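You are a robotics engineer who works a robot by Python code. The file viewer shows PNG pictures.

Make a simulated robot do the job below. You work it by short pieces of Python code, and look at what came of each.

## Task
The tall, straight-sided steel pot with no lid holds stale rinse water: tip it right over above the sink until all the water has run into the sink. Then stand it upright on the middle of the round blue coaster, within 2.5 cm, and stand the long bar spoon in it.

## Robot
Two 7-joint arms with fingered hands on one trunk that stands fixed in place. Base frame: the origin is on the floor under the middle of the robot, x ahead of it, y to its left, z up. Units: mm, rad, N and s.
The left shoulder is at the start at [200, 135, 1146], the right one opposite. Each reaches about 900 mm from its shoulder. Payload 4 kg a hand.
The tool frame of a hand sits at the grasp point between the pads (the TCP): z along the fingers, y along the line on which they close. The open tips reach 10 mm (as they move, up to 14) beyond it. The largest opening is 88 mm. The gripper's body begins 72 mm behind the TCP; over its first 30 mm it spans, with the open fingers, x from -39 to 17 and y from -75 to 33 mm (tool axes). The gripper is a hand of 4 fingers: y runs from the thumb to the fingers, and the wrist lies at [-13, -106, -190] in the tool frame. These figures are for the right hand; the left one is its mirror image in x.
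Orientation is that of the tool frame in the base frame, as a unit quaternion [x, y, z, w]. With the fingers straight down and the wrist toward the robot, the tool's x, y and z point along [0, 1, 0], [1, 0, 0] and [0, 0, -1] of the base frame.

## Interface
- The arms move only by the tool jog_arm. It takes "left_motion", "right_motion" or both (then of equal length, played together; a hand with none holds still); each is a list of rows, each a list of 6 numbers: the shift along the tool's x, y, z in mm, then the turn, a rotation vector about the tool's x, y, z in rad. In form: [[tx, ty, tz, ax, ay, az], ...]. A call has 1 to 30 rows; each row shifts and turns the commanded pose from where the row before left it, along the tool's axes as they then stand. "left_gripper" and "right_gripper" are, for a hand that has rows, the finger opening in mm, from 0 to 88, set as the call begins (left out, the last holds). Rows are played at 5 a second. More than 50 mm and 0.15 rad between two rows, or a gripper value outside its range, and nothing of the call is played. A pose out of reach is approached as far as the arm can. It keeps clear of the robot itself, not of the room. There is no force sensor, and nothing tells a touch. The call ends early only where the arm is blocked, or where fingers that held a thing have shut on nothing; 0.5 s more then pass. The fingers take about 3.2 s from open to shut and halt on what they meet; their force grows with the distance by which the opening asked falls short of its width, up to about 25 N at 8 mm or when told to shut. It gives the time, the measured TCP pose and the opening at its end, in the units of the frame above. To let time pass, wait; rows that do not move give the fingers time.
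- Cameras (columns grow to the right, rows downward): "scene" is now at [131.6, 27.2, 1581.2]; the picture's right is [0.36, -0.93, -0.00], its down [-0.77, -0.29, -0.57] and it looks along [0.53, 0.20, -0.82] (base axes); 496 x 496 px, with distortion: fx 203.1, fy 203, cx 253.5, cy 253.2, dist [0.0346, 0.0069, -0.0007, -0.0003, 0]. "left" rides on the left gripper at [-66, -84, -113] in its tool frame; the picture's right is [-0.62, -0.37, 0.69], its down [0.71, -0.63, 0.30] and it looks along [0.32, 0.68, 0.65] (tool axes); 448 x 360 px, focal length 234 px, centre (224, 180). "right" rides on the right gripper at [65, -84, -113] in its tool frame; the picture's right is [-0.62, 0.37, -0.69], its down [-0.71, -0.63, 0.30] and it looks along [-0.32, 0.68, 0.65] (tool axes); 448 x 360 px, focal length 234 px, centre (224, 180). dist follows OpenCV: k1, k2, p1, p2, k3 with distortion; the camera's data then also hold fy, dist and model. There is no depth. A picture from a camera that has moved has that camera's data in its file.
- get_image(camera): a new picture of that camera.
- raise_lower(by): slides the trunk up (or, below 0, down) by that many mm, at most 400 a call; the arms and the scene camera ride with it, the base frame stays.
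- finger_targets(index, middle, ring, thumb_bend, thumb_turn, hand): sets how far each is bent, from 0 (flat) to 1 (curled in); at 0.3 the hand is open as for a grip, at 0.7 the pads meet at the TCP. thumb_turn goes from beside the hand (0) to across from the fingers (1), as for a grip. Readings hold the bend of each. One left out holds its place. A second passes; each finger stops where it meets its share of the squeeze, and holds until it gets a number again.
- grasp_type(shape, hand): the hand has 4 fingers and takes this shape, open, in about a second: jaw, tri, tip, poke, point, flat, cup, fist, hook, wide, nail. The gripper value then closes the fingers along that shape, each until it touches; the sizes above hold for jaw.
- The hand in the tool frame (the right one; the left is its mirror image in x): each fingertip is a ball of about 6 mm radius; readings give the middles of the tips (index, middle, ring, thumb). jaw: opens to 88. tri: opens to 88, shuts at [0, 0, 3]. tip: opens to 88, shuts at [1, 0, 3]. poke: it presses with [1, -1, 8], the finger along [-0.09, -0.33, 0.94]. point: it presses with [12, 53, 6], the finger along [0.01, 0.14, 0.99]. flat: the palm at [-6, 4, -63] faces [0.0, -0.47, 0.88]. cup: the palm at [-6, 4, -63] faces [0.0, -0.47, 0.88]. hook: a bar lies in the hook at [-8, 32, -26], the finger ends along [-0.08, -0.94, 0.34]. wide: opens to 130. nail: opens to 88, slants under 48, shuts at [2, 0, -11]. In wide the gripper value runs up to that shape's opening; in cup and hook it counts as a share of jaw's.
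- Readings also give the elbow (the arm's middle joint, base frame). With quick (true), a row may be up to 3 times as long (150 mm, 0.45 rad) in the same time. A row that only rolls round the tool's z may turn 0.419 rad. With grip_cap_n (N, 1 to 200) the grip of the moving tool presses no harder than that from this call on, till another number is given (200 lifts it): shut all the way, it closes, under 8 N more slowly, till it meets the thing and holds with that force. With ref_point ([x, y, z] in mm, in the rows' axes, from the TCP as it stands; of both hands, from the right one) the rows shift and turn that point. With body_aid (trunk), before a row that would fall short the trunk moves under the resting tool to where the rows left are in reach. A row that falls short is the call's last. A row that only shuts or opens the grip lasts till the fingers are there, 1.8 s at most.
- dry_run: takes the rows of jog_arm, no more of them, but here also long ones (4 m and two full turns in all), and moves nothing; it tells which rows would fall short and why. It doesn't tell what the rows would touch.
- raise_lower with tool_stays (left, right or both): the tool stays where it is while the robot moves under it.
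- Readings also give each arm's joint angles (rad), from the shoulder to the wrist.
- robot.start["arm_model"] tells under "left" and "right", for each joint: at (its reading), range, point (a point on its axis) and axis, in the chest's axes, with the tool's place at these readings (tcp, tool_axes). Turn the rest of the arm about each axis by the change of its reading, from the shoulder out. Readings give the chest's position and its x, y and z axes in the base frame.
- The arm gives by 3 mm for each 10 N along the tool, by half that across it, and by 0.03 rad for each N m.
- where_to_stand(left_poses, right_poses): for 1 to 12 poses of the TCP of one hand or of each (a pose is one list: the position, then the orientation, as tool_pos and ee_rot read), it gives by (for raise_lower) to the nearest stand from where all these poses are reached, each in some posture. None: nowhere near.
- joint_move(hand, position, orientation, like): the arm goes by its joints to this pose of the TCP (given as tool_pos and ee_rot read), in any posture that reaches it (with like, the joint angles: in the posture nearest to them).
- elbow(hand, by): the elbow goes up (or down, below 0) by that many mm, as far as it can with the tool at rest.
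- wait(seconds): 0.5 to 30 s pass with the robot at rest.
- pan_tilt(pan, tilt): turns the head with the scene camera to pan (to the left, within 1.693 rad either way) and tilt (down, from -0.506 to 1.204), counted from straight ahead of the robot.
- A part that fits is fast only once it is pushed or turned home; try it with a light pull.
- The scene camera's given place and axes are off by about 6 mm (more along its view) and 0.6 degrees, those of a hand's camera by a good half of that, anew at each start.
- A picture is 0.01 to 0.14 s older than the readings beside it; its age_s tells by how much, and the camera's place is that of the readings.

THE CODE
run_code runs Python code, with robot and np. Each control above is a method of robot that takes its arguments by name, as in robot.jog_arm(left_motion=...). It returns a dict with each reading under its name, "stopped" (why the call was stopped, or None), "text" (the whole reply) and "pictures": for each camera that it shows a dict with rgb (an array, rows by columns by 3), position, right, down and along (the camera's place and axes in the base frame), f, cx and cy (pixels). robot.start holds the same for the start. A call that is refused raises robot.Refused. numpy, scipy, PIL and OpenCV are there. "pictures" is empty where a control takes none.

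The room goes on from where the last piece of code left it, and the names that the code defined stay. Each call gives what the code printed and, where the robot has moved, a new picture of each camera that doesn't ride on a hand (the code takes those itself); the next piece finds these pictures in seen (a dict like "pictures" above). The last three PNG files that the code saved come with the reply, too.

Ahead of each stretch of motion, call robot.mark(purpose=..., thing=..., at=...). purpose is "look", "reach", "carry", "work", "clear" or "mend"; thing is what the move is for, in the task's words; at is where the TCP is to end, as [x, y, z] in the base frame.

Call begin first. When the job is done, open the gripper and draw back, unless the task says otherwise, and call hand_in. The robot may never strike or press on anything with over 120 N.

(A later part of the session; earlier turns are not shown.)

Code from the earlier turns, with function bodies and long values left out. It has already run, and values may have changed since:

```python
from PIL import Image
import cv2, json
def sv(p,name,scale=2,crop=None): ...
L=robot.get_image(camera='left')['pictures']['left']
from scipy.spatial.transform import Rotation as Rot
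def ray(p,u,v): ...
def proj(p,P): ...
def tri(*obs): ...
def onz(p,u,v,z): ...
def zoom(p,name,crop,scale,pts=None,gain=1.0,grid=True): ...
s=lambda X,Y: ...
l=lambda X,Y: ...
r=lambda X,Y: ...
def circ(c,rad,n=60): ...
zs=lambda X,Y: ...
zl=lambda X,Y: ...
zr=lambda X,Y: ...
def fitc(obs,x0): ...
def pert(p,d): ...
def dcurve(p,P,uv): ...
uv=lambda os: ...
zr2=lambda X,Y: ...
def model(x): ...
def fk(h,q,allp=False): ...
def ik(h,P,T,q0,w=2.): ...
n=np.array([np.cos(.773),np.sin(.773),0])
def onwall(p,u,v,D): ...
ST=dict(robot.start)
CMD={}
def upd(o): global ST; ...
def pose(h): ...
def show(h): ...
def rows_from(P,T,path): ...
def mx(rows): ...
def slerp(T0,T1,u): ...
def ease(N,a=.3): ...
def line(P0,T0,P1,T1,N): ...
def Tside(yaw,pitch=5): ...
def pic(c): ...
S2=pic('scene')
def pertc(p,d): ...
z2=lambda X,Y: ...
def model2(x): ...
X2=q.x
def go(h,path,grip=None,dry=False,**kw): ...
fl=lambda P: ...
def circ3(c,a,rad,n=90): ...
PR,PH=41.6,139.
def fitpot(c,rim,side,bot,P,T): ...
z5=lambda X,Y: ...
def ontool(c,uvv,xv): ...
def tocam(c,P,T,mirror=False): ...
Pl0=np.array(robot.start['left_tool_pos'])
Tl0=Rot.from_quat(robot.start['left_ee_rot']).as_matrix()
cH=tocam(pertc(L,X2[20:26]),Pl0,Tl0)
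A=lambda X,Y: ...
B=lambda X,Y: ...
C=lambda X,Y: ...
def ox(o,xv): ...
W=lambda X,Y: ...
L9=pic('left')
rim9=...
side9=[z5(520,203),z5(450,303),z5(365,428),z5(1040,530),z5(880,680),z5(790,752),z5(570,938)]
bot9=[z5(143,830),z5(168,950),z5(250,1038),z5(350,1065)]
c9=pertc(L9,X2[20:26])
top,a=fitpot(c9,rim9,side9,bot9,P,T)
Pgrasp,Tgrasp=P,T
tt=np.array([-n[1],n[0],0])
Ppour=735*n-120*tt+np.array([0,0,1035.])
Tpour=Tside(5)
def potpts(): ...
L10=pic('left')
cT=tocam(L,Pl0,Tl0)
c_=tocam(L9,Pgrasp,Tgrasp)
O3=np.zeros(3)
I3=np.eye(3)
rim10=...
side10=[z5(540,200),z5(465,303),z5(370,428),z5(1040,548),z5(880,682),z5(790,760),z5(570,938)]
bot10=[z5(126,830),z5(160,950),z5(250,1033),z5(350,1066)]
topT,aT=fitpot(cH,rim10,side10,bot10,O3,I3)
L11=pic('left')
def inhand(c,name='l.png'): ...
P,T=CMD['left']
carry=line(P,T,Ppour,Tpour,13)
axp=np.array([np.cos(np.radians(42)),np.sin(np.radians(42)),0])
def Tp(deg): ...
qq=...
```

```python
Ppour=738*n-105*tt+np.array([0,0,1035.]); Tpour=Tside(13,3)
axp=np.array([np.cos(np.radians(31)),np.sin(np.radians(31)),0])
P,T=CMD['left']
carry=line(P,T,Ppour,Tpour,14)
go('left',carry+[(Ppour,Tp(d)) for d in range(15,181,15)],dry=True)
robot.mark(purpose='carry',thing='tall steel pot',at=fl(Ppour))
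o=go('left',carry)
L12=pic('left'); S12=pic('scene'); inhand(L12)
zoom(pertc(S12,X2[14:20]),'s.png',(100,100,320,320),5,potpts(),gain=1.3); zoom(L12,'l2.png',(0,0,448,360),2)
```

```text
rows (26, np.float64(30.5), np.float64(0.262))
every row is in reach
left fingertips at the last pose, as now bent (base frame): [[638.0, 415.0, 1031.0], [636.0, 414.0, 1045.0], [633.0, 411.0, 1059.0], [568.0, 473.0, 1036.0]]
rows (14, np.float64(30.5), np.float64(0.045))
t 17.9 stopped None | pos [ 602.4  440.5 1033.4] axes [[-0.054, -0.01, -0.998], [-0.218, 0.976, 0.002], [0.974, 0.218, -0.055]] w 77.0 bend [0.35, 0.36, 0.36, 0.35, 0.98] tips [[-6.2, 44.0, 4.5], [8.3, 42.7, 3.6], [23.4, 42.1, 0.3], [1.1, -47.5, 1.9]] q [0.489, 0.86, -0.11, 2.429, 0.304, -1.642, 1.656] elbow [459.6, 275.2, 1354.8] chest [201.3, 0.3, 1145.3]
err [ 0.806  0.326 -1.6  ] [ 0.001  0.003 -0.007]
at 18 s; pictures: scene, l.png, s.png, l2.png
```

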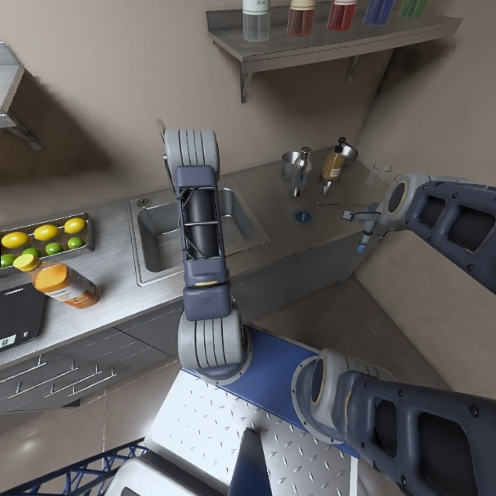

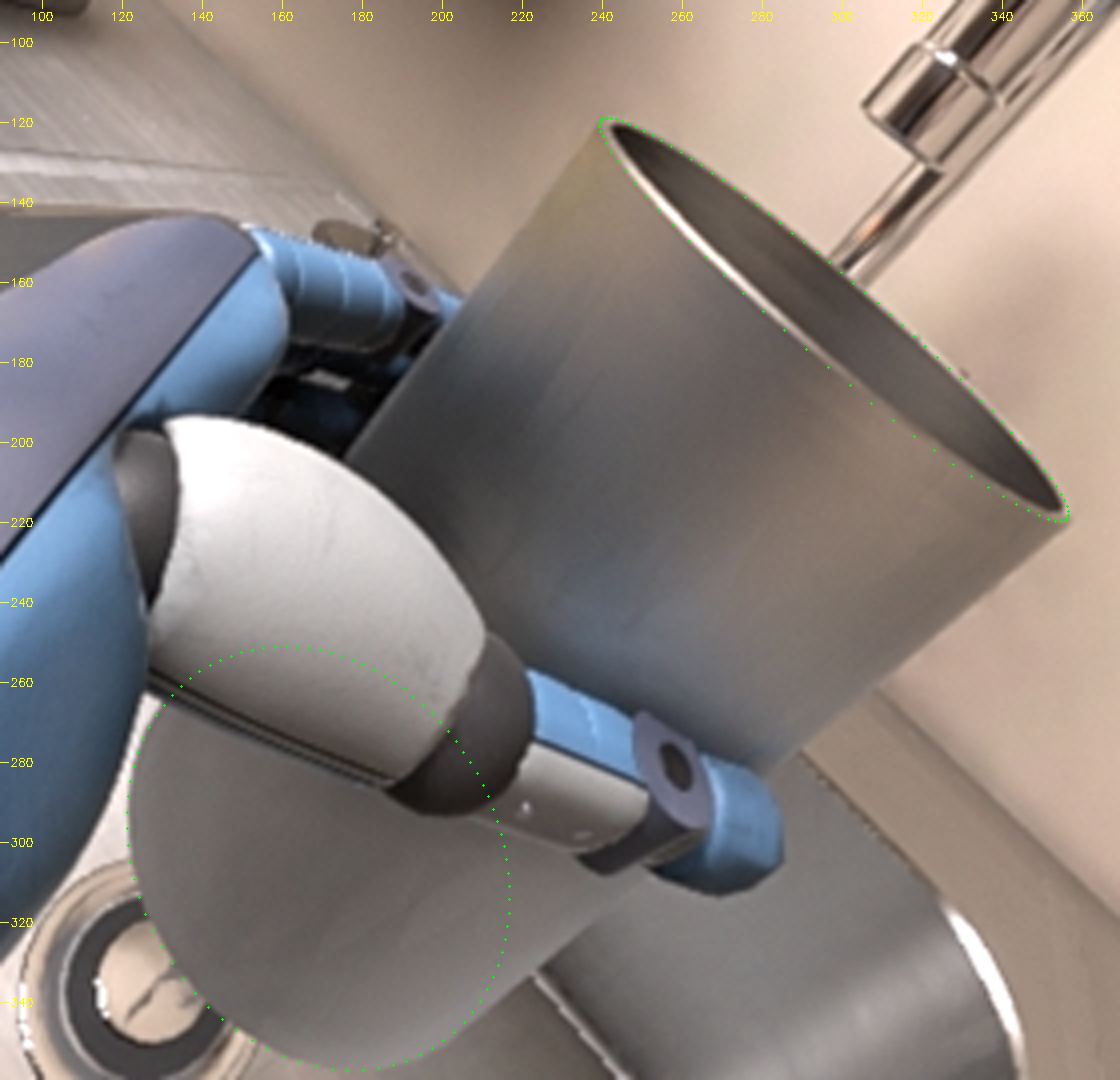

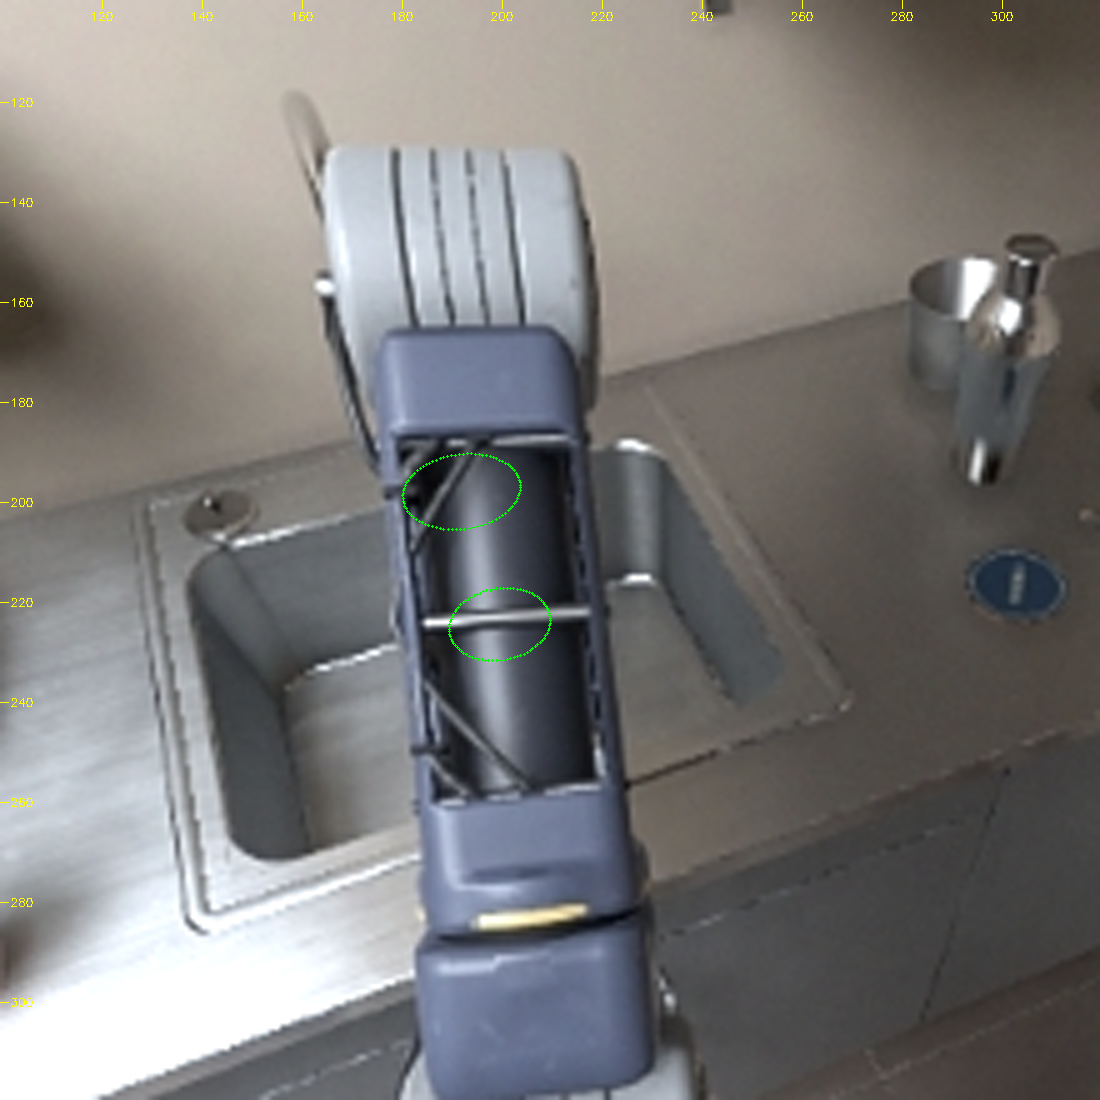

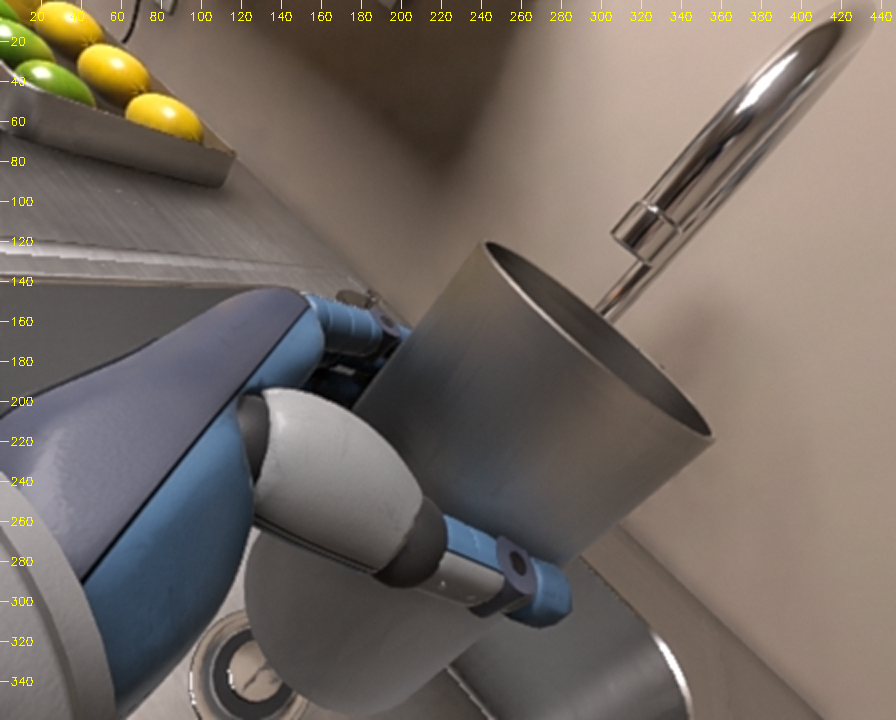

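```python
sp,e=tri((pertc(S2,X2[14:20]),178,175),(pertc(L12,X2[20:26]),315,123)); print('spout',sp,e,sp@n,sp@tt)
assert sp@n>815
robot.mark(purpose='work',thing='tall steel pot: tip the water into the sink',at=fl(Ppour))
a1=[3,9,17,25,33,41,48,54,59,63,67,71,75,79]
o=go('left',[(Ppour,Tp(d)) for d in a1])
La=pic('left'); zoom(La,'a.png',(0,0,448,360),2,gain=1.3)
if not o['stopped'] and ST['left_gripper_width']>72:
    a2=[83,87,91,96,102,109,117,125,133,141,149,157,164,169,172]
    o=go('left',[(Ppour,Tp(d)) for d in a2])
    Lb=pic('left'); zoom(Lb,'b.png',(0,0,448,360),2,gain=1.3)
    upd(robot.wait(seconds=2.5))
    Lc=pic('left'); zoom(cH|{'rgb':Lc['rgb']},'c.png',(0,0,448,360),2,np.r_[circ3(topT,aT,PR),circ3(topT-PH*aT,aT,PR)],gain=1.3)
```

```text
spout [ 673.979  531.817 1118.095] [1.4, 1.4] 853.8068918453404 -89.94518793182104
rows (14, np.float64(0.0), np.float64(0.14))
t 21.1 stopped None | pos [ 602.4  440.6 1034.6] axes [[-0.545, 0.821, -0.17], [0.178, 0.312, 0.933], [0.82, 0.478, -0.316]] w 76.6 bend [0.36, 0.37, 0.38, 0.35, 0.96] tips [[-3.5, 43.2, 4.1], [9.2, 42.3, 3.8], [23.4, 41.8, -0.4], [-3.3, -47.3, 1.4]] q [0.12, 1.147, -0.602, 2.365, 0.407, -1.988, 0.827] elbow [535.2, 196.3, 1265.8] chest [201.3, 0.7, 1145.1]
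err [ 0.806  0.426 -0.4  ] [ 0.002  0.005 -0.007]
rows (15, np.float64(0.0), np.float64(0.14))
t 25.2 stopped None | pos [ 601.2  439.1 1035.2] axes [[-0.104, 0.078, 0.991], [0.752, -0.646, 0.13], [0.651, 0.759, 0.009]] w 76.6 bend [0.35, 0.37, 0.38, 0.35, 0.95] tips [[-3.5, 43.2, 4.1], [9.2, 42.3, 3.8], [23.4, 41.8, -0.4], [-5.0, -47.3, 2.0]] q [-0.276, 1.892, -1.323, 2.379, 0.515, -1.902, 0.199] elbow [534.3, 72.2, 1024.8] chest [201.4, -0.8, 1146.7]
err [-0.394 -1.074  0.2  ] [0.002 0.002 0.003]
at 28 s; pictures: scene, a.png, b.png, c.png
```

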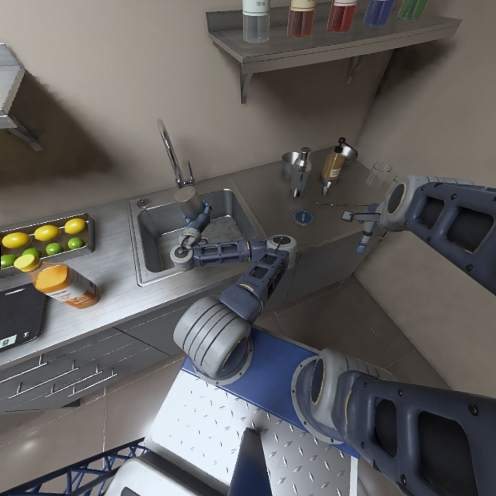

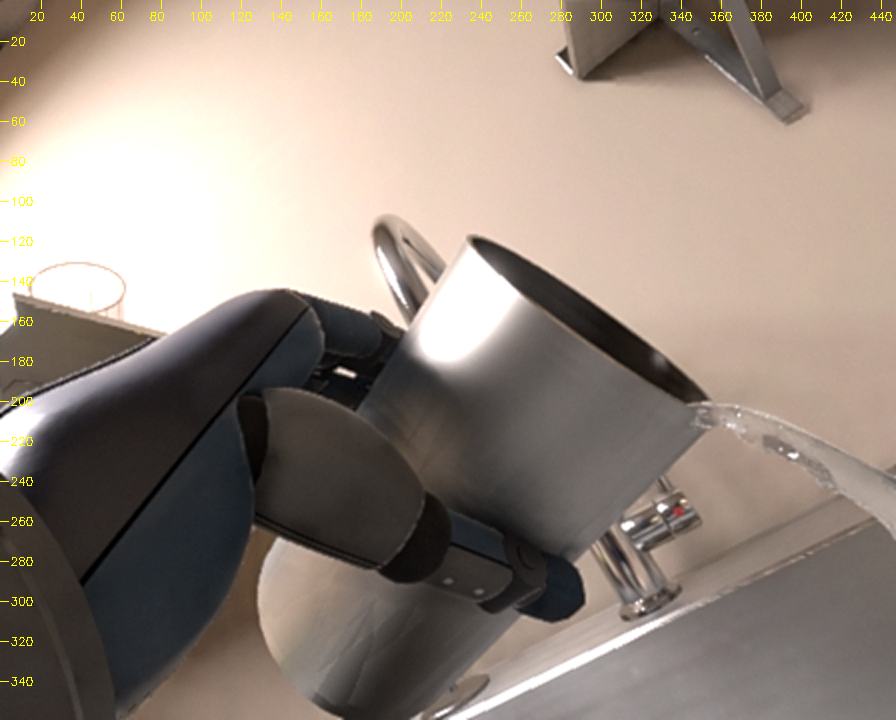

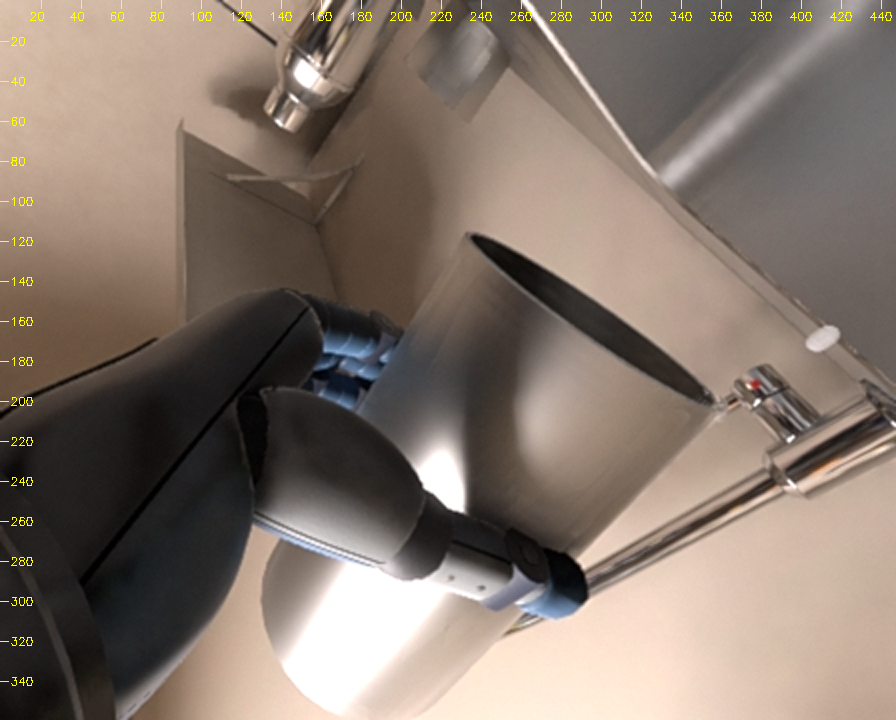

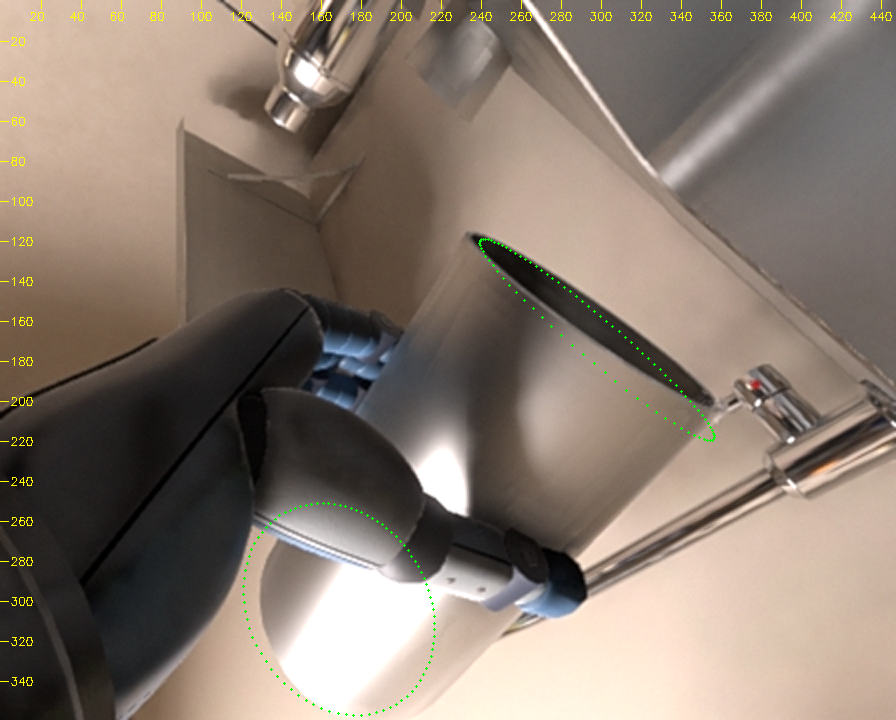

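```python
import time
ims=[]
for i in range(3):
    Ld=pic('left'); ims.append(Ld['rgb'][110:250,300:448]); time.sleep(.3)
ims=[Lb['rgb'][110:250,300:448],Lc['rgb'][110:250,300:448]]+ims[1:]
Image.fromarray(cv2.resize(np.vstack([np.hstack(ims[:2]),np.hstack(ims[2:])]),None,fx=3.5,fy=3.5,interpolation=cv2.INTER_CUBIC)).save('a.png')
Sd=pic('scene'); zoom(Sd,'s.png',(110,150,330,320),5,gain=1.4)
zoom(Ld,'l.png',(90,90,370,360),4,gain=1.3)
show('left')
q0=np.array(ST['left_joint angles'])
CO=np.array([848.,50,916])
for Pt,Tt in [(np.array([690,320,1045.]),Tside(-3,3)),(CO+[-40,45,125],Tside(-32,3))]:
    b=np.arctan2(Pt[1]-135-30,Pt[0]-200-200)
    q1,e=ik('left',Pt,Tt,np.array([b,0.85,0,2.2,0.2,-1.4,1.5])); print(q1,e)
    for u in np.linspace(0,1,11):
        P,T,pp,_=fk('left',q0+(q1-q0)*u,True); tp=P+T@topT; aa=T@aT; pp_=np.r_[circ3(tp,aa,PR),circ3(tp-PH*aa,aa,PR)]
        print(round(u,1),P.round(),'n,t',(P@n).round(),(P@tt).round(),'tilt',np.degrees(np.arccos(aa[2])).round(),'low',pp_[:,2].min().round(),'wrist',pp[5].round(),'elb',pp[3].round(),'spout',np.linalg.norm(pp_-sp,axis=1).min().round())
```

```text
t 27.7 stopped None | pos [ 601.3  439.  1035.2] axes [[-0.107, 0.078, 0.991], [0.752, -0.645, 0.132], [0.65, 0.76, 0.011]] w 76.6 bend [0.35, 0.37, 0.38, 0.36, 0.95] tips [[-4.4, 44.3, 3.9], [9.2, 42.3, 3.8], [23.7, 41.9, 0.6], [-3.9, -46.6, 1.6]] q [-0.276, 1.89, -1.321, 2.379, 0.515, -1.902, 0.199] elbow [534.3, 72.2, 1024.8] chest [201.4, -0.8, 1146.7]
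[ 0.373  0.827  0.084  2.373  0.28  -1.601  1.496] 0.006567198083835446
0.0 [ 599.  440. 1035.] n,t 736.0 -103.0 tilt 173.0 low 974.0 wrist [ 395.  366. 1031.] elb [ 535.   76. 1024.] spout 65.0
0.1 [ 574.  463. 1003.] n,t 735.0 -69.0 tilt 155.0 low 934.0 wrist [ 380.  365. 1008.] elb [ 548.   95. 1056.] spout 81.0
0.2 [557. 472. 972.] n,t 728.0 -51.0 tilt 137.0 low 900.0 wrist [372. 357. 986.] elb [ 556.  114. 1089.] spout 124.0
0.3 [549. 469. 945.] n,t 720.0 -47.0 tilt 119.0 low 877.0 wrist [372. 344. 969.] elb [ 561.  134. 1123.] spout 168.0
0.4 [551. 457. 924.] n,t 713.0 -58.0 tilt 101.0 low 868.0 wrist [379. 328. 957.] elb [ 561.  154. 1158.] spout 206.0
0.5 [563. 438. 913.] n,t 709.0 -80.0 tilt 84.0 low 858.0 wrist [392. 309. 952.] elb [ 556.  173. 1193.] spout 212.0
0.6 [584. 416. 915.] n,t 708.0 -110.0 tilt 66.0 low 838.0 wrist [410. 290. 954.] elb [ 548.  191. 1228.] spout 204.0
0.7 [610. 392. 929.] n,t 710.0 -145.0 tilt 49.0 low 838.0 wrist [431. 272. 965.] elb [ 534.  207. 1263.] spout 191.0
0.8 [638. 368. 956.] n,t 714.0 -183.0 tilt 32.0 low 860.0 wrist [454. 255. 984.] elb [ 517.  221. 1297.] spout 178.0
0.9 [666. 344. 995.] n,t 717.0 -219.0 tilt 16.0 low 902.0 wrist [ 476.  239. 1010.] elb [ 496.  231. 1331.] spout 170.0
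1.0 [ 690.  320. 1045.] n,t 717.0 -253.0 tilt 1.0 low 961.0 wrist [ 495.  224. 1042.] elb [ 471.  237. 1363.] spout 173.0
[-0.1    0.881 -0.033  2.09   0.17  -1.356  1.535] 0.002750834601640849
0.0 [ 599.  440. 1035.] n,t 736.0 -103.0 tilt 173.0 low 974.0 wrist [ 395.  366. 1031.] elb [ 535.   76. 1024.] spout 65.0
0.1 [ 598.  449. 1001.] n,t 741.0 -96.0 tilt 155.0 low 931.0 wrist [ 399.  361. 1006.] elb [ 545.   78. 1055.] spout 69.0
0.2 [603. 444. 967.] n,t 742.0 -103.0 tilt 137.0 low 895.0 wrist [408. 349. 983.] elb [ 552.   81. 1086.] spout 96.0
0.3 [617. 427. 937.] n,t 740.0 -125.0 tilt 118.0 low 870.0 wrist [423. 332. 964.] elb [ 557.   84. 1118.] spout 132.0
0.4 [637. 399. 915.] n,t 735.0 -160.0 tilt 100.0 low 859.0 wrist [442. 310. 950.] elb [ 558.   87. 1151.] spout 171.0
0.5 [664. 361. 902.] n,t 728.0 -205.0 tilt 83.0 low 845.0 wrist [466. 282. 943.] elb [ 557.   90. 1184.] spout 211.0
0.6 [696. 316. 902.] n,t 718.0 -260.0 tilt 65.0 low 824.0 wrist [492. 251. 944.] elb [ 552.   93. 1218.] spout 253.0
0.7 [729. 265. 916.] n,t 706.0 -319.0 tilt 48.0 low 825.0 wrist [520. 217. 954.] elb [ 544.   96. 1251.] spout 297.0
0.8 [760. 210. 944.] n,t 691.0 -381.0 tilt 31.0 low 848.0 wrist [547. 181. 973.] elb [ 533.  100. 1284.] spout 344.0
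0.9 [788. 153. 986.] n,t 670.0 -441.0 tilt 16.0 low 893.0 wrist [ 571.  144. 1001.] elb [ 518.  103. 1316.] spout 382.0
1.0 [ 808.   95. 1041.] n,t 645.0 -496.0 tilt 1.0 low 957.0 wrist [ 591.  106. 1038.] elb [ 499.  105. 1347.] spout 422.0
at 28 s; pictures: a.png, s.png, l.png
```

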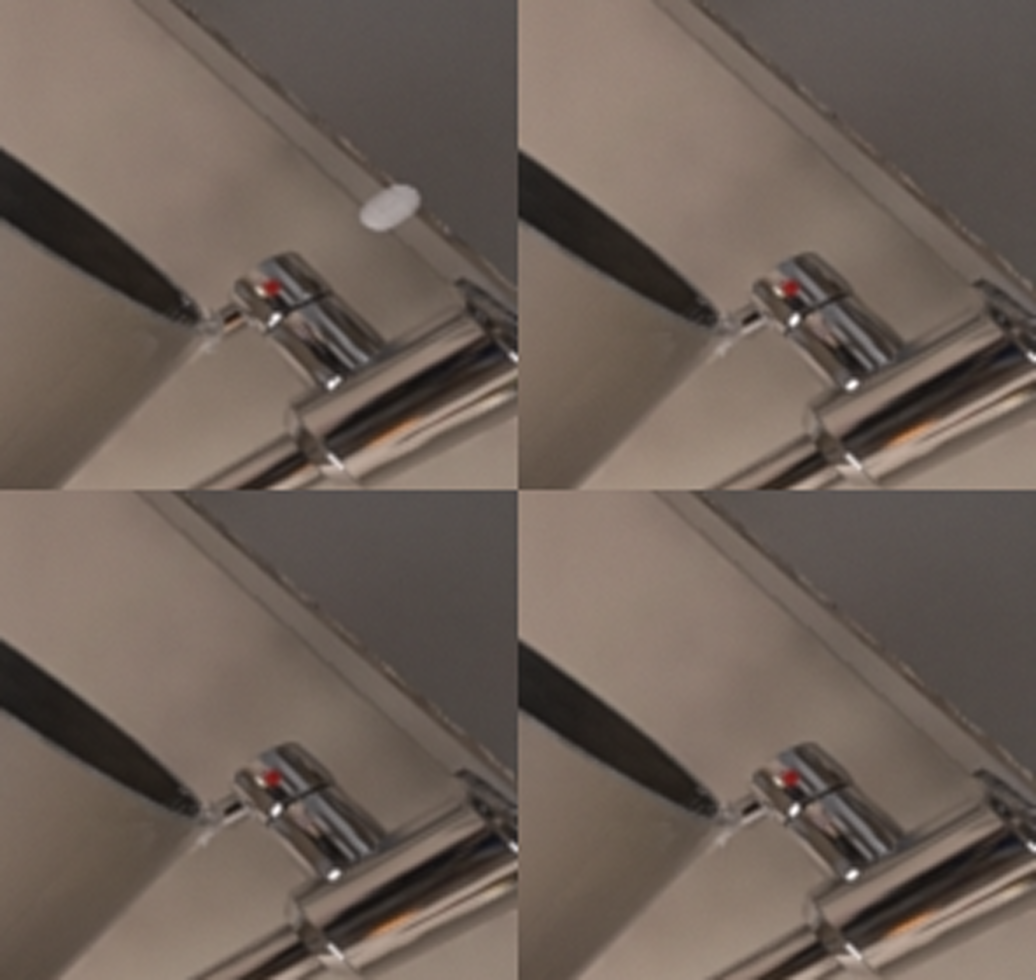

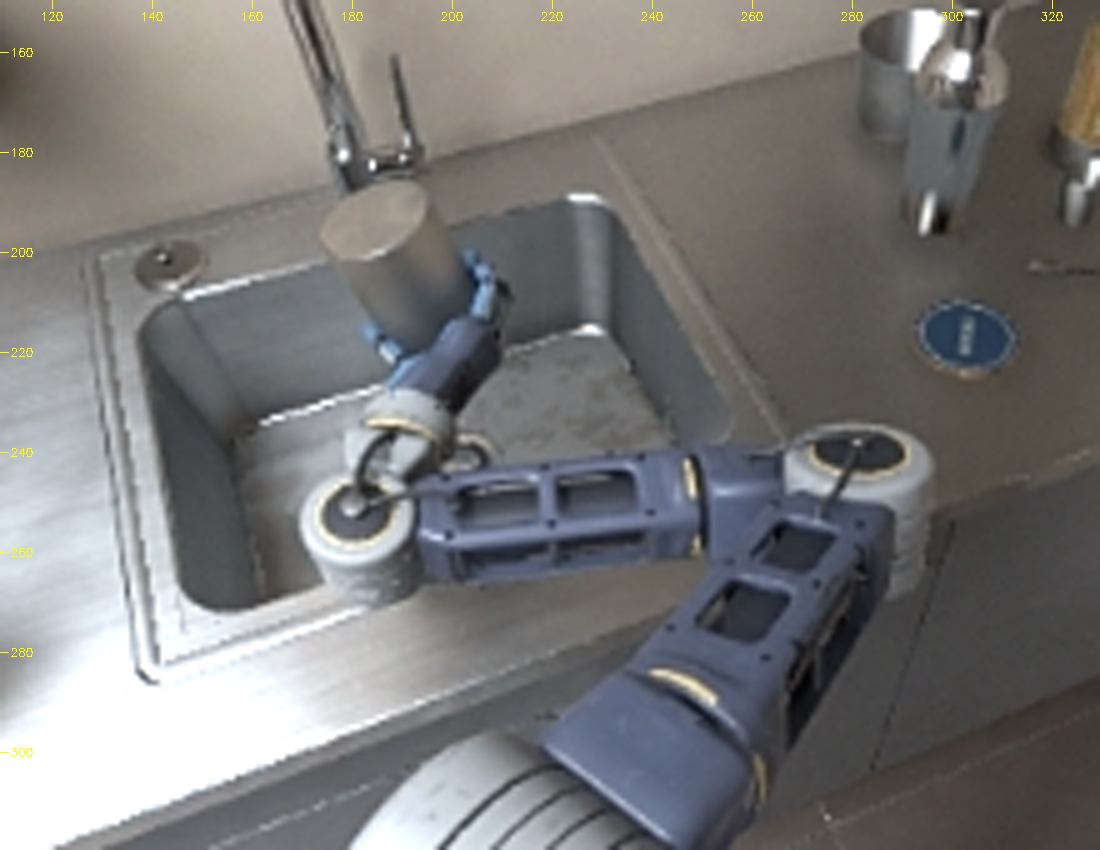

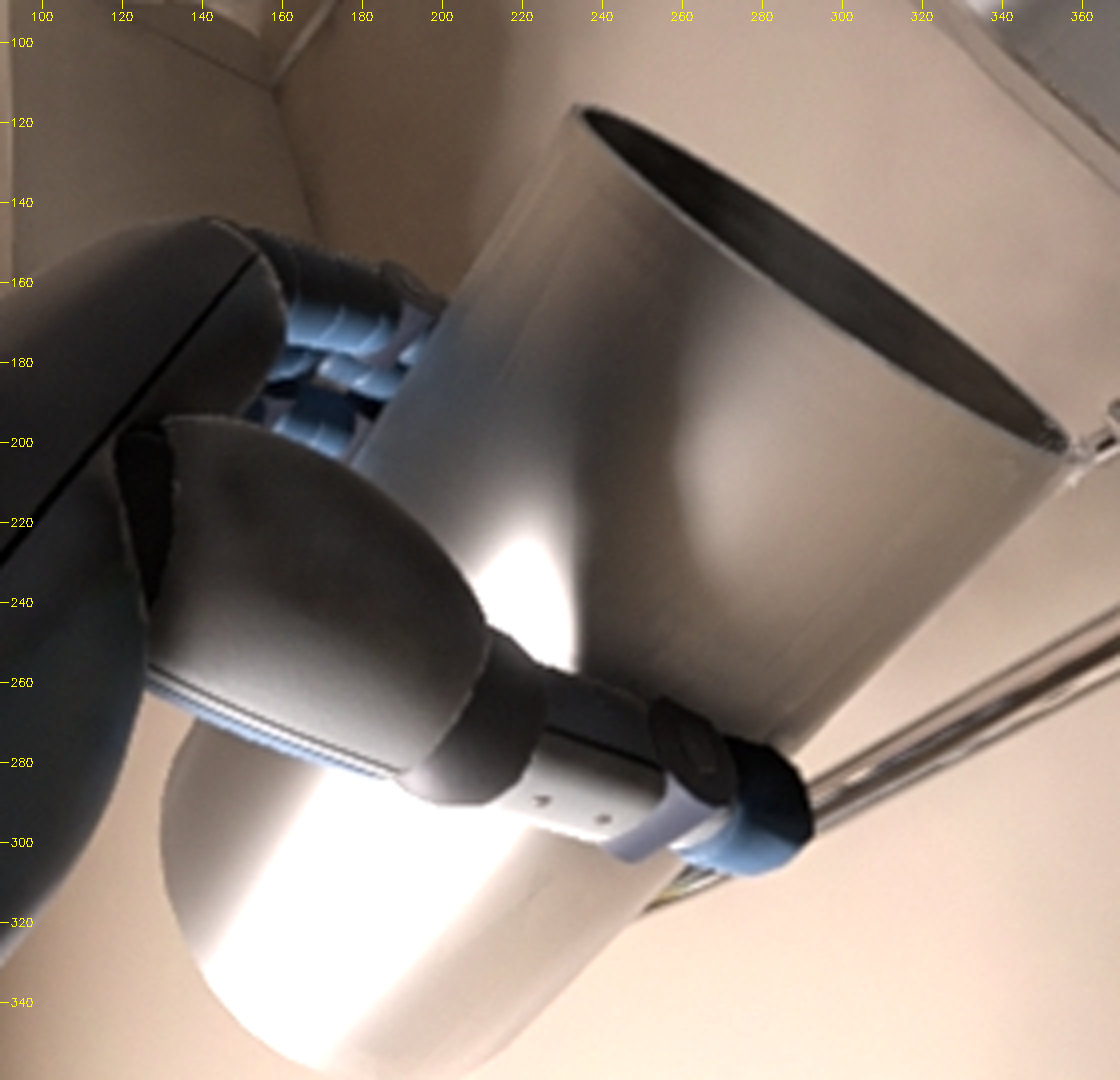

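```python
def simq(h,q,path,W=np.ones(7),verbose=0):
    q=np.array(q,float); out=[]
    for p,t in path:
        for it in range(4):
            P,T,pp,ax=fk(h,q,True); J=np.vstack([np.cross(ax,P-pp).T,300*ax.T])
            e=np.r_[p-P,300*Rot.from_matrix(t@T.T).as_rotvec()]*(0.5 if it==0 else 1)
            Jw=J/W; q=q+(Jw.T@np.linalg.solve(Jw@Jw.T+1e-3*np.eye(6),e))/W
        out.append(q.copy())
    return out
qs=simq('left',[0.489,0.86,-0.11,2.429,0.304,-1.642,1.656],[(Ppour,Tp(d)) for d in a1+a2]); print(qs[13],qs[-1])
rimd=[z5(570,108),z5(590,104),z5(680,140),z5(790,205),z5(900,283),z5(1000,368),z5(1072,448),z5(1010,443),z5(900,380),z5(790,305),z5(690,230),z5(615,163)]
sided=[z5(520,185),z5(450,293),z5(360,448),z5(1040,500),z5(900,645),z5(800,750),z5(560,1000)]
botd=[z5(162,830),z5(195,950),z5(270,1035),z5(175,750)]
topT,aT=fitpot(cH,rimd,sided,botd,O3,I3)
def upright(T):
    a=T@aT; v=np.cross(a,[0,0,1.]); return Rot.from_rotvec(v/np.linalg.norm(v)*np.arcsin(np.linalg.norm(v))).as_matrix()@T
Tc=upright(Tside(-42,3)); botT=topT-PH*aT
Pab=CO+[0,0,32]-Tc@botT; print(Pab,Tc.T)
N=30; sm=lambda x:(lambda y:y*y*(3-2*y))(np.clip(x,0,1))
path=[]
us=np.linspace(0,1,400)
def fpath(u):
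    roll=172*(1-np.sin(np.clip(u/.8,0,1)*np.pi/2)); v=sm((u-.25)/.75)
    Rz=slerp(np.eye(3),Tc@Tpour.T,v)
    return Ppour+(Pab-Ppour)*v+np.array([0,0,30*np.sin(np.pi*v)]),Rz@Tp(roll)
def retime(f,N,vl=48,va=.148,a=.12):
    ps=[f(u) for u in us]
    c=np.r_[0,np.cumsum([max(np.linalg.norm(ps[i+1][0]-ps[i][0])/vl,np.linalg.norm(Rot.from_matrix(ps[i][1].T@ps[i+1][1]).as_rotvec())/va)+1e-9 for i in range(len(us)-1)])]
    print('min rows',c[-1]); return [f(np.interp(e*c[-1],c,us)) for e in ease(N,a)]
path=retime(fpath,30,a=.14); print(mx(rows_from(*CMD['left'],path)))
qs=simq('left',ST['left_joint angles'],path)
for (p,t),qq in list(zip(path,qs))[1::2]:
    P,T,pp,_=fk('left',qq,True); tp=P+T@topT; aa=T@aT; pp_=np.r_[circ3(tp,aa,PR),circ3(tp-PH*aa,aa,PR)]
    print(P.round(),'t',(P@tt).round(),'tilt',np.degrees(np.arccos(aa[2])).round(),'low',pp_[:,2].min().round(),'wrist',pp[5].round(),'elb',pp[3].round(),qq.round(2))
```

```text
[ 0.148  1.136 -0.572  2.357  0.392 -1.996  0.797] [-0.199  1.643 -1.201  2.374  0.324 -2.013 -0.079]
tool: top [-58.73    2.431   1.042] axis [-0.992  0.044 -0.119] res [-0.1 -0.7  0.3  0.7  0.4 -0.6 -1.5  0.2  0.  -0.3 -0.2 -0.5 -0.  -0.6 -0.9  1.3  0.2  1.1  0.5 -0.1  0.3  0.9  2.3]
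base: top [-58.73    2.431   1.042] axis [-0.992  0.044 -0.119] bottom [79.155 -3.632 17.53 ]
[ 842.13    55.448 1028.758] [[-0.059  0.112 -0.992]
 [ 0.67   0.741  0.044]
 [ 0.74  -0.662 -0.119]]
min rows 24.41528817258165
(30, np.float64(43.4), np.float64(0.134))
[ 602.  440. 1035.] t -105.0 tilt 163.0 low 966.0 wrist [ 397.  366. 1028.] elb [ 540.   77. 1037.] [-0.27  1.85 -1.29  2.37  0.52 -1.91  0.25]
[ 602.  440. 1035.] t -105.0 tilt 149.0 low 962.0 wrist [ 399.  363. 1018.] elb [ 549.   83. 1067.] [-0.24  1.76 -1.22  2.36  0.54 -1.92  0.37]
[ 602.  440. 1035.] t -105.0 tilt 134.0 low 963.0 wrist [ 402.  358. 1009.] elb [ 556.   91. 1100.] [-0.21  1.66 -1.13  2.35  0.57 -1.93  0.52]
[ 602.  440. 1035.] t -105.0 tilt 119.0 low 968.0 wrist [ 406.  351. 1001.] elb [ 560.  101. 1132.] [-0.18  1.56 -1.04  2.35  0.58 -1.93  0.66]
[ 602.  440. 1035.] t -105.0 tilt 103.0 low 979.0 wrist [411. 343. 996.] elb [ 560.  113. 1164.] [-0.14  1.46 -0.95  2.35  0.58 -1.91  0.8 ]
[ 602.  440. 1035.] t -105.0 tilt 88.0 low 988.0 wrist [417. 333. 993.] elb [ 558.  126. 1194.] [-0.1   1.37 -0.86  2.35  0.58 -1.89  0.95]
[ 605.  435. 1036.] t -111.0 tilt 73.0 low 970.0 wrist [424. 321. 995.] elb [ 553.  135. 1224.] [-0.07  1.28 -0.78  2.36  0.56 -1.86  1.09]
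[ 615.  418. 1040.] t -130.0 tilt 58.0 low 959.0 wrist [ 435.  303. 1002.] elb [ 544.  138. 1256.] [-0.06  1.18 -0.69  2.38  0.53 -1.82  1.23]
[ 633.  390. 1046.] t -163.0 tilt 43.0 low 957.0 wrist [ 449.  279. 1015.] elb [ 532.  133. 1289.] [-0.07  1.08 -0.61  2.4   0.48 -1.77  1.36]
[ 659.  348. 1054.] t -212.0 tilt 29.0 low 962.0 wrist [ 466.  250. 1031.] elb [ 515.  123. 1323.] [-0.09  0.97 -0.53  2.42  0.41 -1.69  1.47]
[ 695.  290. 1061.] t -278.0 tilt 16.0 low 971.0 wrist [ 491.  216. 1047.] elb [ 497.  110. 1351.] [-0.13  0.88 -0.44  2.4   0.34 -1.59  1.57]
[ 740.  218. 1061.] t -361.0 tilt 5.0 low 976.0 wrist [ 526.  180. 1056.] elb [ 486.   96. 1364.] [-0.18  0.83 -0.35  2.32  0.25 -1.47  1.63]
[ 786.  145. 1050.] t -445.0 tilt 1.0 low 969.0 wrist [ 568.  145. 1052.] elb [ 489.   81. 1357.] [-0.22  0.85 -0.29  2.18  0.15 -1.36  1.66]
[ 826.   81. 1035.] t -519.0 tilt 0.0 low 955.0 wrist [ 611.  116. 1040.] elb [ 499.   66. 1337.] [-0.26  0.92 -0.26  2.02  0.07 -1.27  1.66]
code25:35: RuntimeWarning: invalid value encountered in arccos
  print(P.round(),'t',(P@tt).round(),'tilt',np.degrees(np.arccos(aa[2])).round(),'low',pp_[:,2].min().round(),'wrist',pp[5].round(),'elb',pp[3].round(),qq.round(2))
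[ 842.   55. 1029.] t -548.0 tilt nan low 948.0 wrist [ 630.  104. 1034.] elb [ 504.   60. 1327.] [-0.27  0.95 -0.24  1.94  0.03 -1.23  1.66]
at 28 s; pictures: none, as the robot has not moved
```

```python
for yaw in (-30,-42,-52):
  for r_end,t_start in [(.8,.25),(.65,.4),(.55,.5)]:
    Tc=upright(Tside(yaw,3)); Pab=CO+[0,0,32]-Tc@botT
    def fpath(u):
        roll=172*(1-np.sin(np.clip(u/r_end,0,1)*np.pi/2)); v=sm((u-t_start)/(1-t_start))
        Rz=slerp(np.eye(3),Tc@Tpour.T,v)
        return Ppour+(Pab-Ppour)*v+np.array([0,0,20*np.sin(np.pi*v)]),Rz@Tp(roll)
    path=retime(fpath,30,a=.1); qq=simq('left',ST['left_joint angles'],path)[-1]; P,T,pp,ax=fk('left',qq,True)
    print(yaw,r_end,t_start,mx(rows_from(*CMD['left'],path)),'wrist',pp[5].round(),'elb',pp[3].round(),ax[3].round(2),qq.round(2))
```

```text
min rows 24.169594851554532
-30 0.8 0.25 (30, np.float64(41.6), np.float64(0.128)) wrist [ 624.   57. 1034.] elb [ 498.   45. 1330.] [0.21 0.97 0.13] [-0.31  0.94 -0.16  1.94  0.35 -1.21  1.5 ]
min rows 27.841109233918637
-30 0.65 0.4 (30, np.float64(48.0), np.float64(0.148)) wrist [ 624.   57. 1034.] elb [ 499.   50. 1331.] [0.21 0.97 0.11] [-0.29  0.93 -0.14  1.94  0.35 -1.21  1.48]
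min rows 29.677734705317736
-30 0.55 0.5 (30, np.float64(51.1), np.float64(0.158)) wrist [ 624.   57. 1034.] elb [ 499.   51. 1331.] [0.21 0.97 0.11] [-0.29  0.93 -0.13  1.94  0.35 -1.21  1.48]
min rows 24.384516811444758
-42 0.8 0.25 (30, np.float64(42.0), np.float64(0.13)) wrist [ 630.  104. 1034.] elb [ 504.   61. 1327.] [0.12 0.97 0.19] [-0.26  0.95 -0.24  1.94  0.03 -1.23  1.65]
min rows 27.892253130011046
-42 0.65 0.4 (30, np.float64(48.0), np.float64(0.148)) wrist [ 630.  104. 1034.] elb [ 505.   69. 1329.] [0.11 0.98 0.16] [-0.24  0.94 -0.21  1.94  0.02 -1.23  1.62]
min rows 29.66858614371192
-42 0.55 0.5 (30, np.float64(51.1), np.float64(0.158)) wrist [ 630.  104. 1034.] elb [ 505.   70. 1329.] [0.11 0.98 0.16] [-0.23  0.94 -0.2   1.94  0.02 -1.23  1.62]
min rows 24.65305382681352
-52 0.8 0.25 (30, np.float64(42.5), np.float64(0.131)) wrist [ 643.  141. 1034.] elb [ 511.   73. 1320.] [0.05 0.97 0.25] [-0.23  0.97 -0.31  1.9  -0.23 -1.27  1.78]
min rows 27.966328704034428
-52 0.65 0.4 (30, np.float64(48.2), np.float64(0.149)) wrist [ 643.  141. 1034.] elb [ 512.   83. 1322.] [0.04 0.98 0.21] [-0.19  0.96 -0.26  1.9  -0.24 -1.26  1.74]
min rows 29.66775372053258
-52 0.55 0.5 (30, np.float64(51.1), np.float64(0.158)) wrist [ 643.  141. 1034.] elb [ 512.   85. 1323.] [0.04 0.98 0.21] [-0.19  0.96 -0.26  1.9  -0.24 -1.26  1.74]
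at 28 s; pictures: none, as the robot has not moved
```

```python
r_end,t_start=.72,.33
Tc=upright(Tside(-50,3)); Pab=CO+[0,0,30]-Tc@botT
path=retime(fpath,30,a=.14)
go('left',path,dry=True)
m=mx(rows_from(*CMD['left'],path)); assert m[1]<50 and m[2]<.1499
d=robot.dry_run(left_motion=rows_from(*CMD['left'],path))['text']; assert 'every row is in reach' in d
robot.mark(purpose='carry',thing='tall steel pot onto the round blue coaster',at=fl(CO-Tc@botT))
o=go('left',path)
Le=pic('left'); Re=pic('right'); Se=pic('scene')
pts=np.r_[potpts(),circ(CO,48)]
zoom(pertc(Le,X2[20:26]),'l.png',(0,0,448,360),2.5,pts,gain=1.3); zoom(pertc(Re,X2[26:32]),'r.png',(60,0,260,150),5,pts,gain=1.5); inhand(Le,'h.png')
```

```text
min rows 26.3460595691659
rows (30, np.float64(46.9), np.float64(0.145))
every row is in reach
left fingertips at the last pose, as now bent (base frame): [[879.0, 81.0, 1032.0], [877.0, 81.0, 1018.0], [874.0, 86.0, 1005.0], [808.0, 24.0, 1028.0]]
rows (30, np.float64(46.9), np.float64(0.145))
t 34.2 stopped None | pos [ 845.    54.5 1028.8] axes [[-0.04, 0.121, -0.992], [0.766, 0.641, 0.047], [0.641, -0.758, -0.119]] w 76.6 bend [0.35, 0.37, 0.38, 0.35, 0.95] tips [[-3.7, 43.2, 3.6], [9.2, 42.3, 3.8], [24.3, 41.0, 0.3], [-3.9, -46.6, 1.6]] q [-0.403, 1.025, -0.508, 1.915, -0.126, -1.29, 1.922] elbow [505.8, 24.7, 1306.7] chest [201.5, -0.5, 1146.4]
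err [ 2.054 -1.712  2.042] [ 0.002 -0.003 -0.   ]
at 34 s; pictures: scene, l.png, r.png, h.png
```

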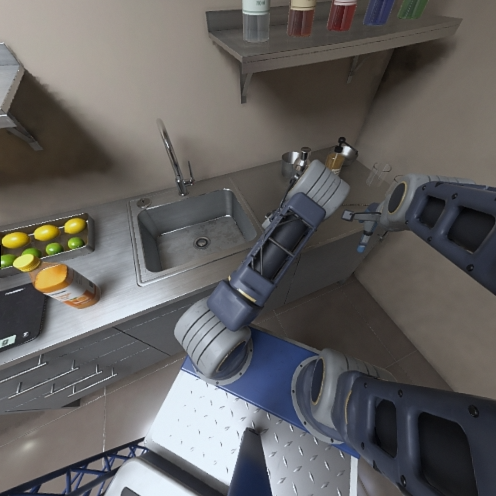

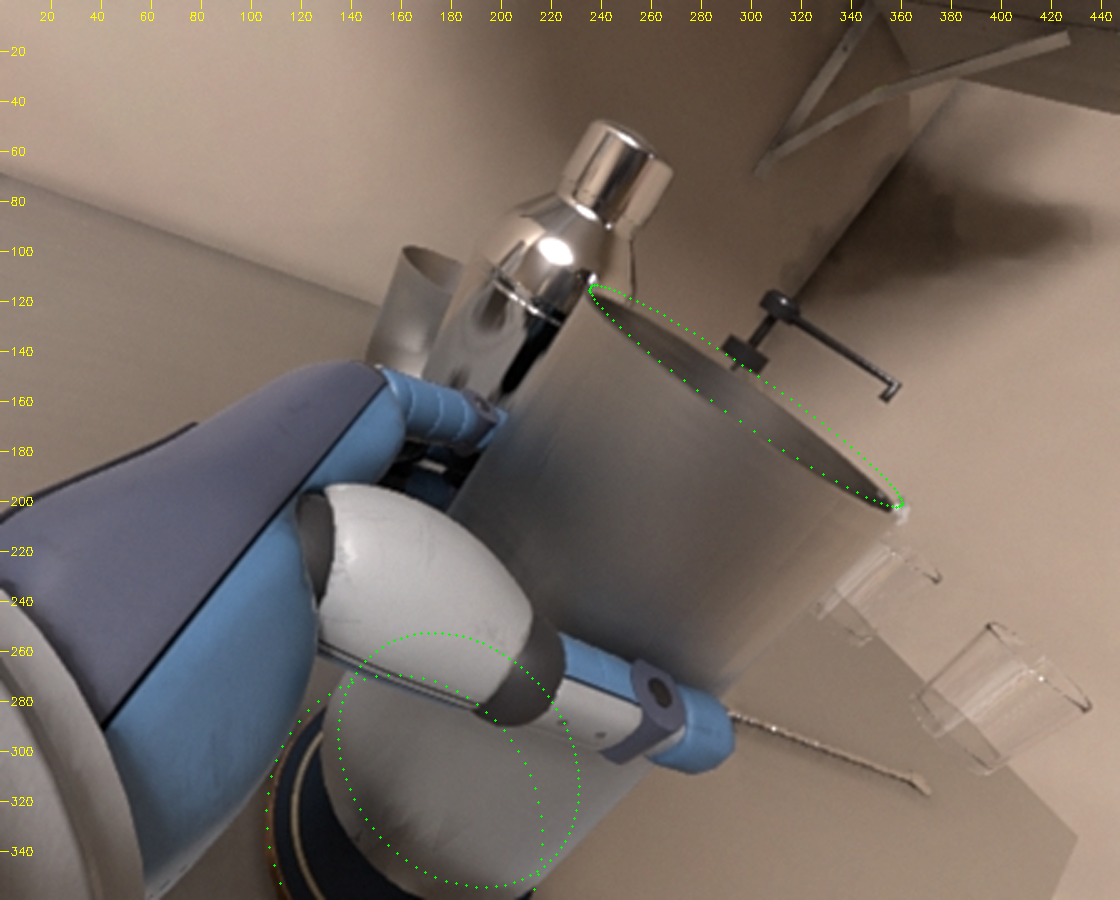

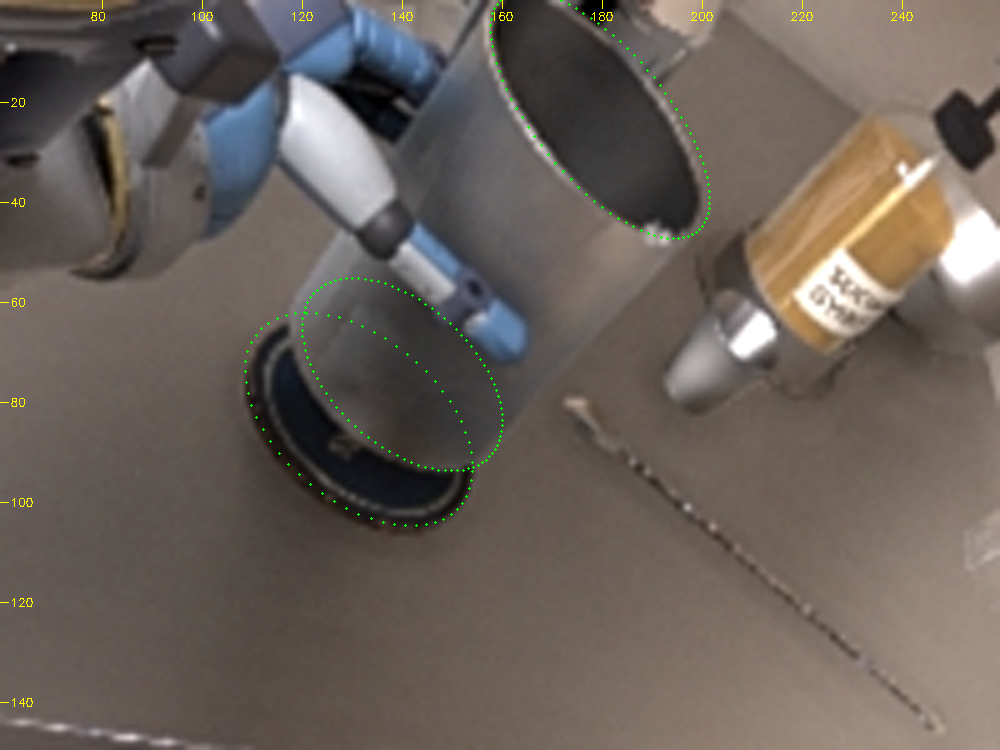

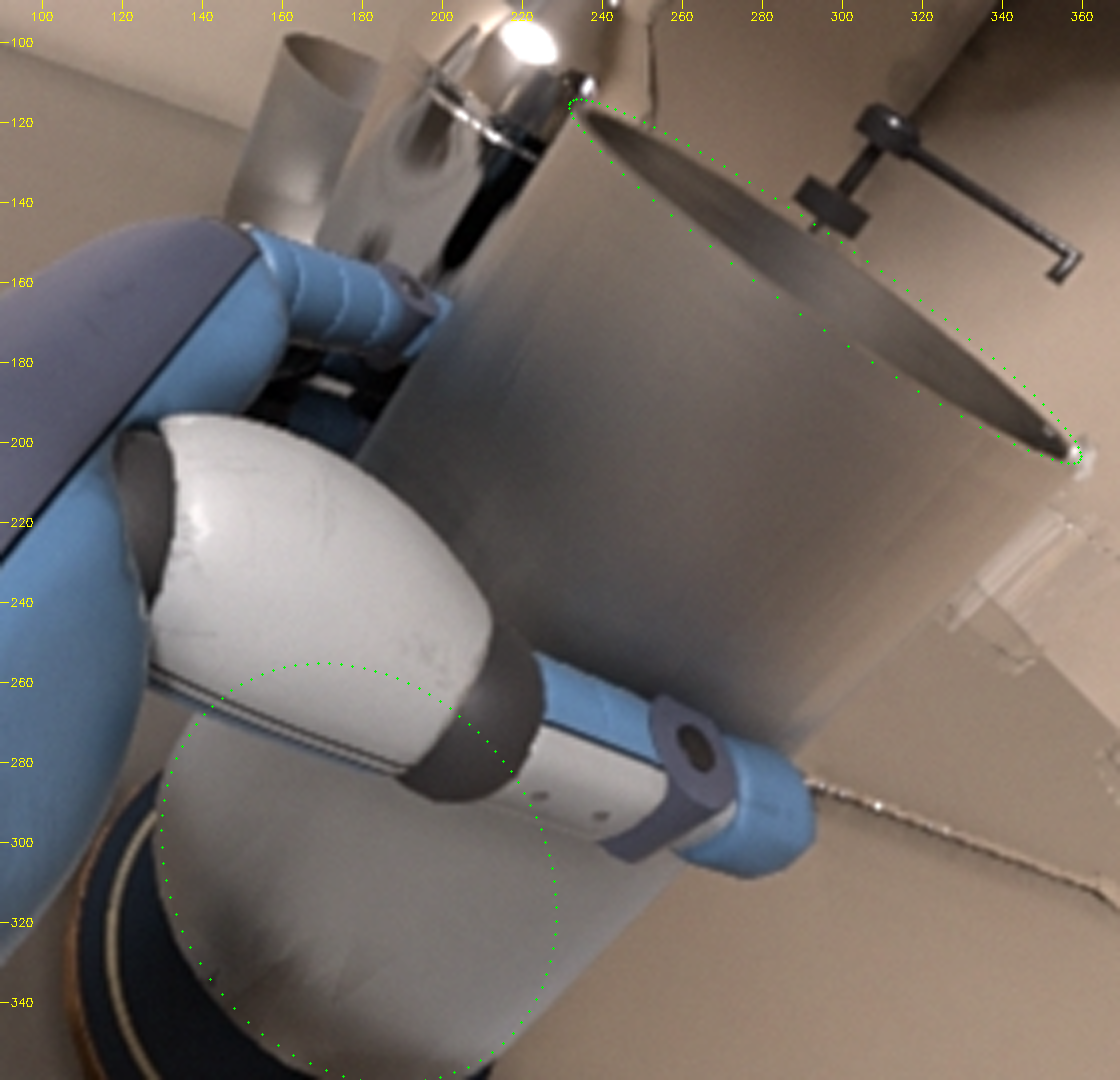

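```python
P,T=CMD['left']; d=np.array([0,0,-32.5])
robot.mark(purpose='carry',thing='tall steel pot onto the round blue coaster',at=fl(P+d))
o=go('left',[(P+d*u,T) for u in (.15,.42,.67,.84,.94,1)])
Lf=pic('left'); Rf=pic('right')
pts=np.r_[potpts(),circ(CO,48)]
zoom(pertc(Rf,X2[26:32]),'r.png',(90,0,220,120),8,gain=1.6); inhand(Lf,'h.png')
```

```text
rows (6, np.float64(8.8), np.float64(0.0))
t 35.7 stopped None | pos [843.3  55.5 995.6] axes [[-0.033, 0.121, -0.992], [0.764, 0.643, 0.053], [0.644, -0.756, -0.113]] w 76.6 bend [0.35, 0.37, 0.38, 0.35, 0.95] tips [[-3.7, 43.2, 3.6], [8.8, 41.5, 4.5], [23.1, 41.5, -0.1], [-4.7, -47.2, 2.5]] q [-0.382, 1.101, -0.478, 1.883, -0.089, -1.339, 1.899] elbow [519.0, 24.0, 1280.1] chest [202.3, -0.8, 1144.0]
err [ 0.354 -0.712  1.342] [ 0.002 -0.011  0.002]
at 36 s; pictures: scene, r.png, h.png
```

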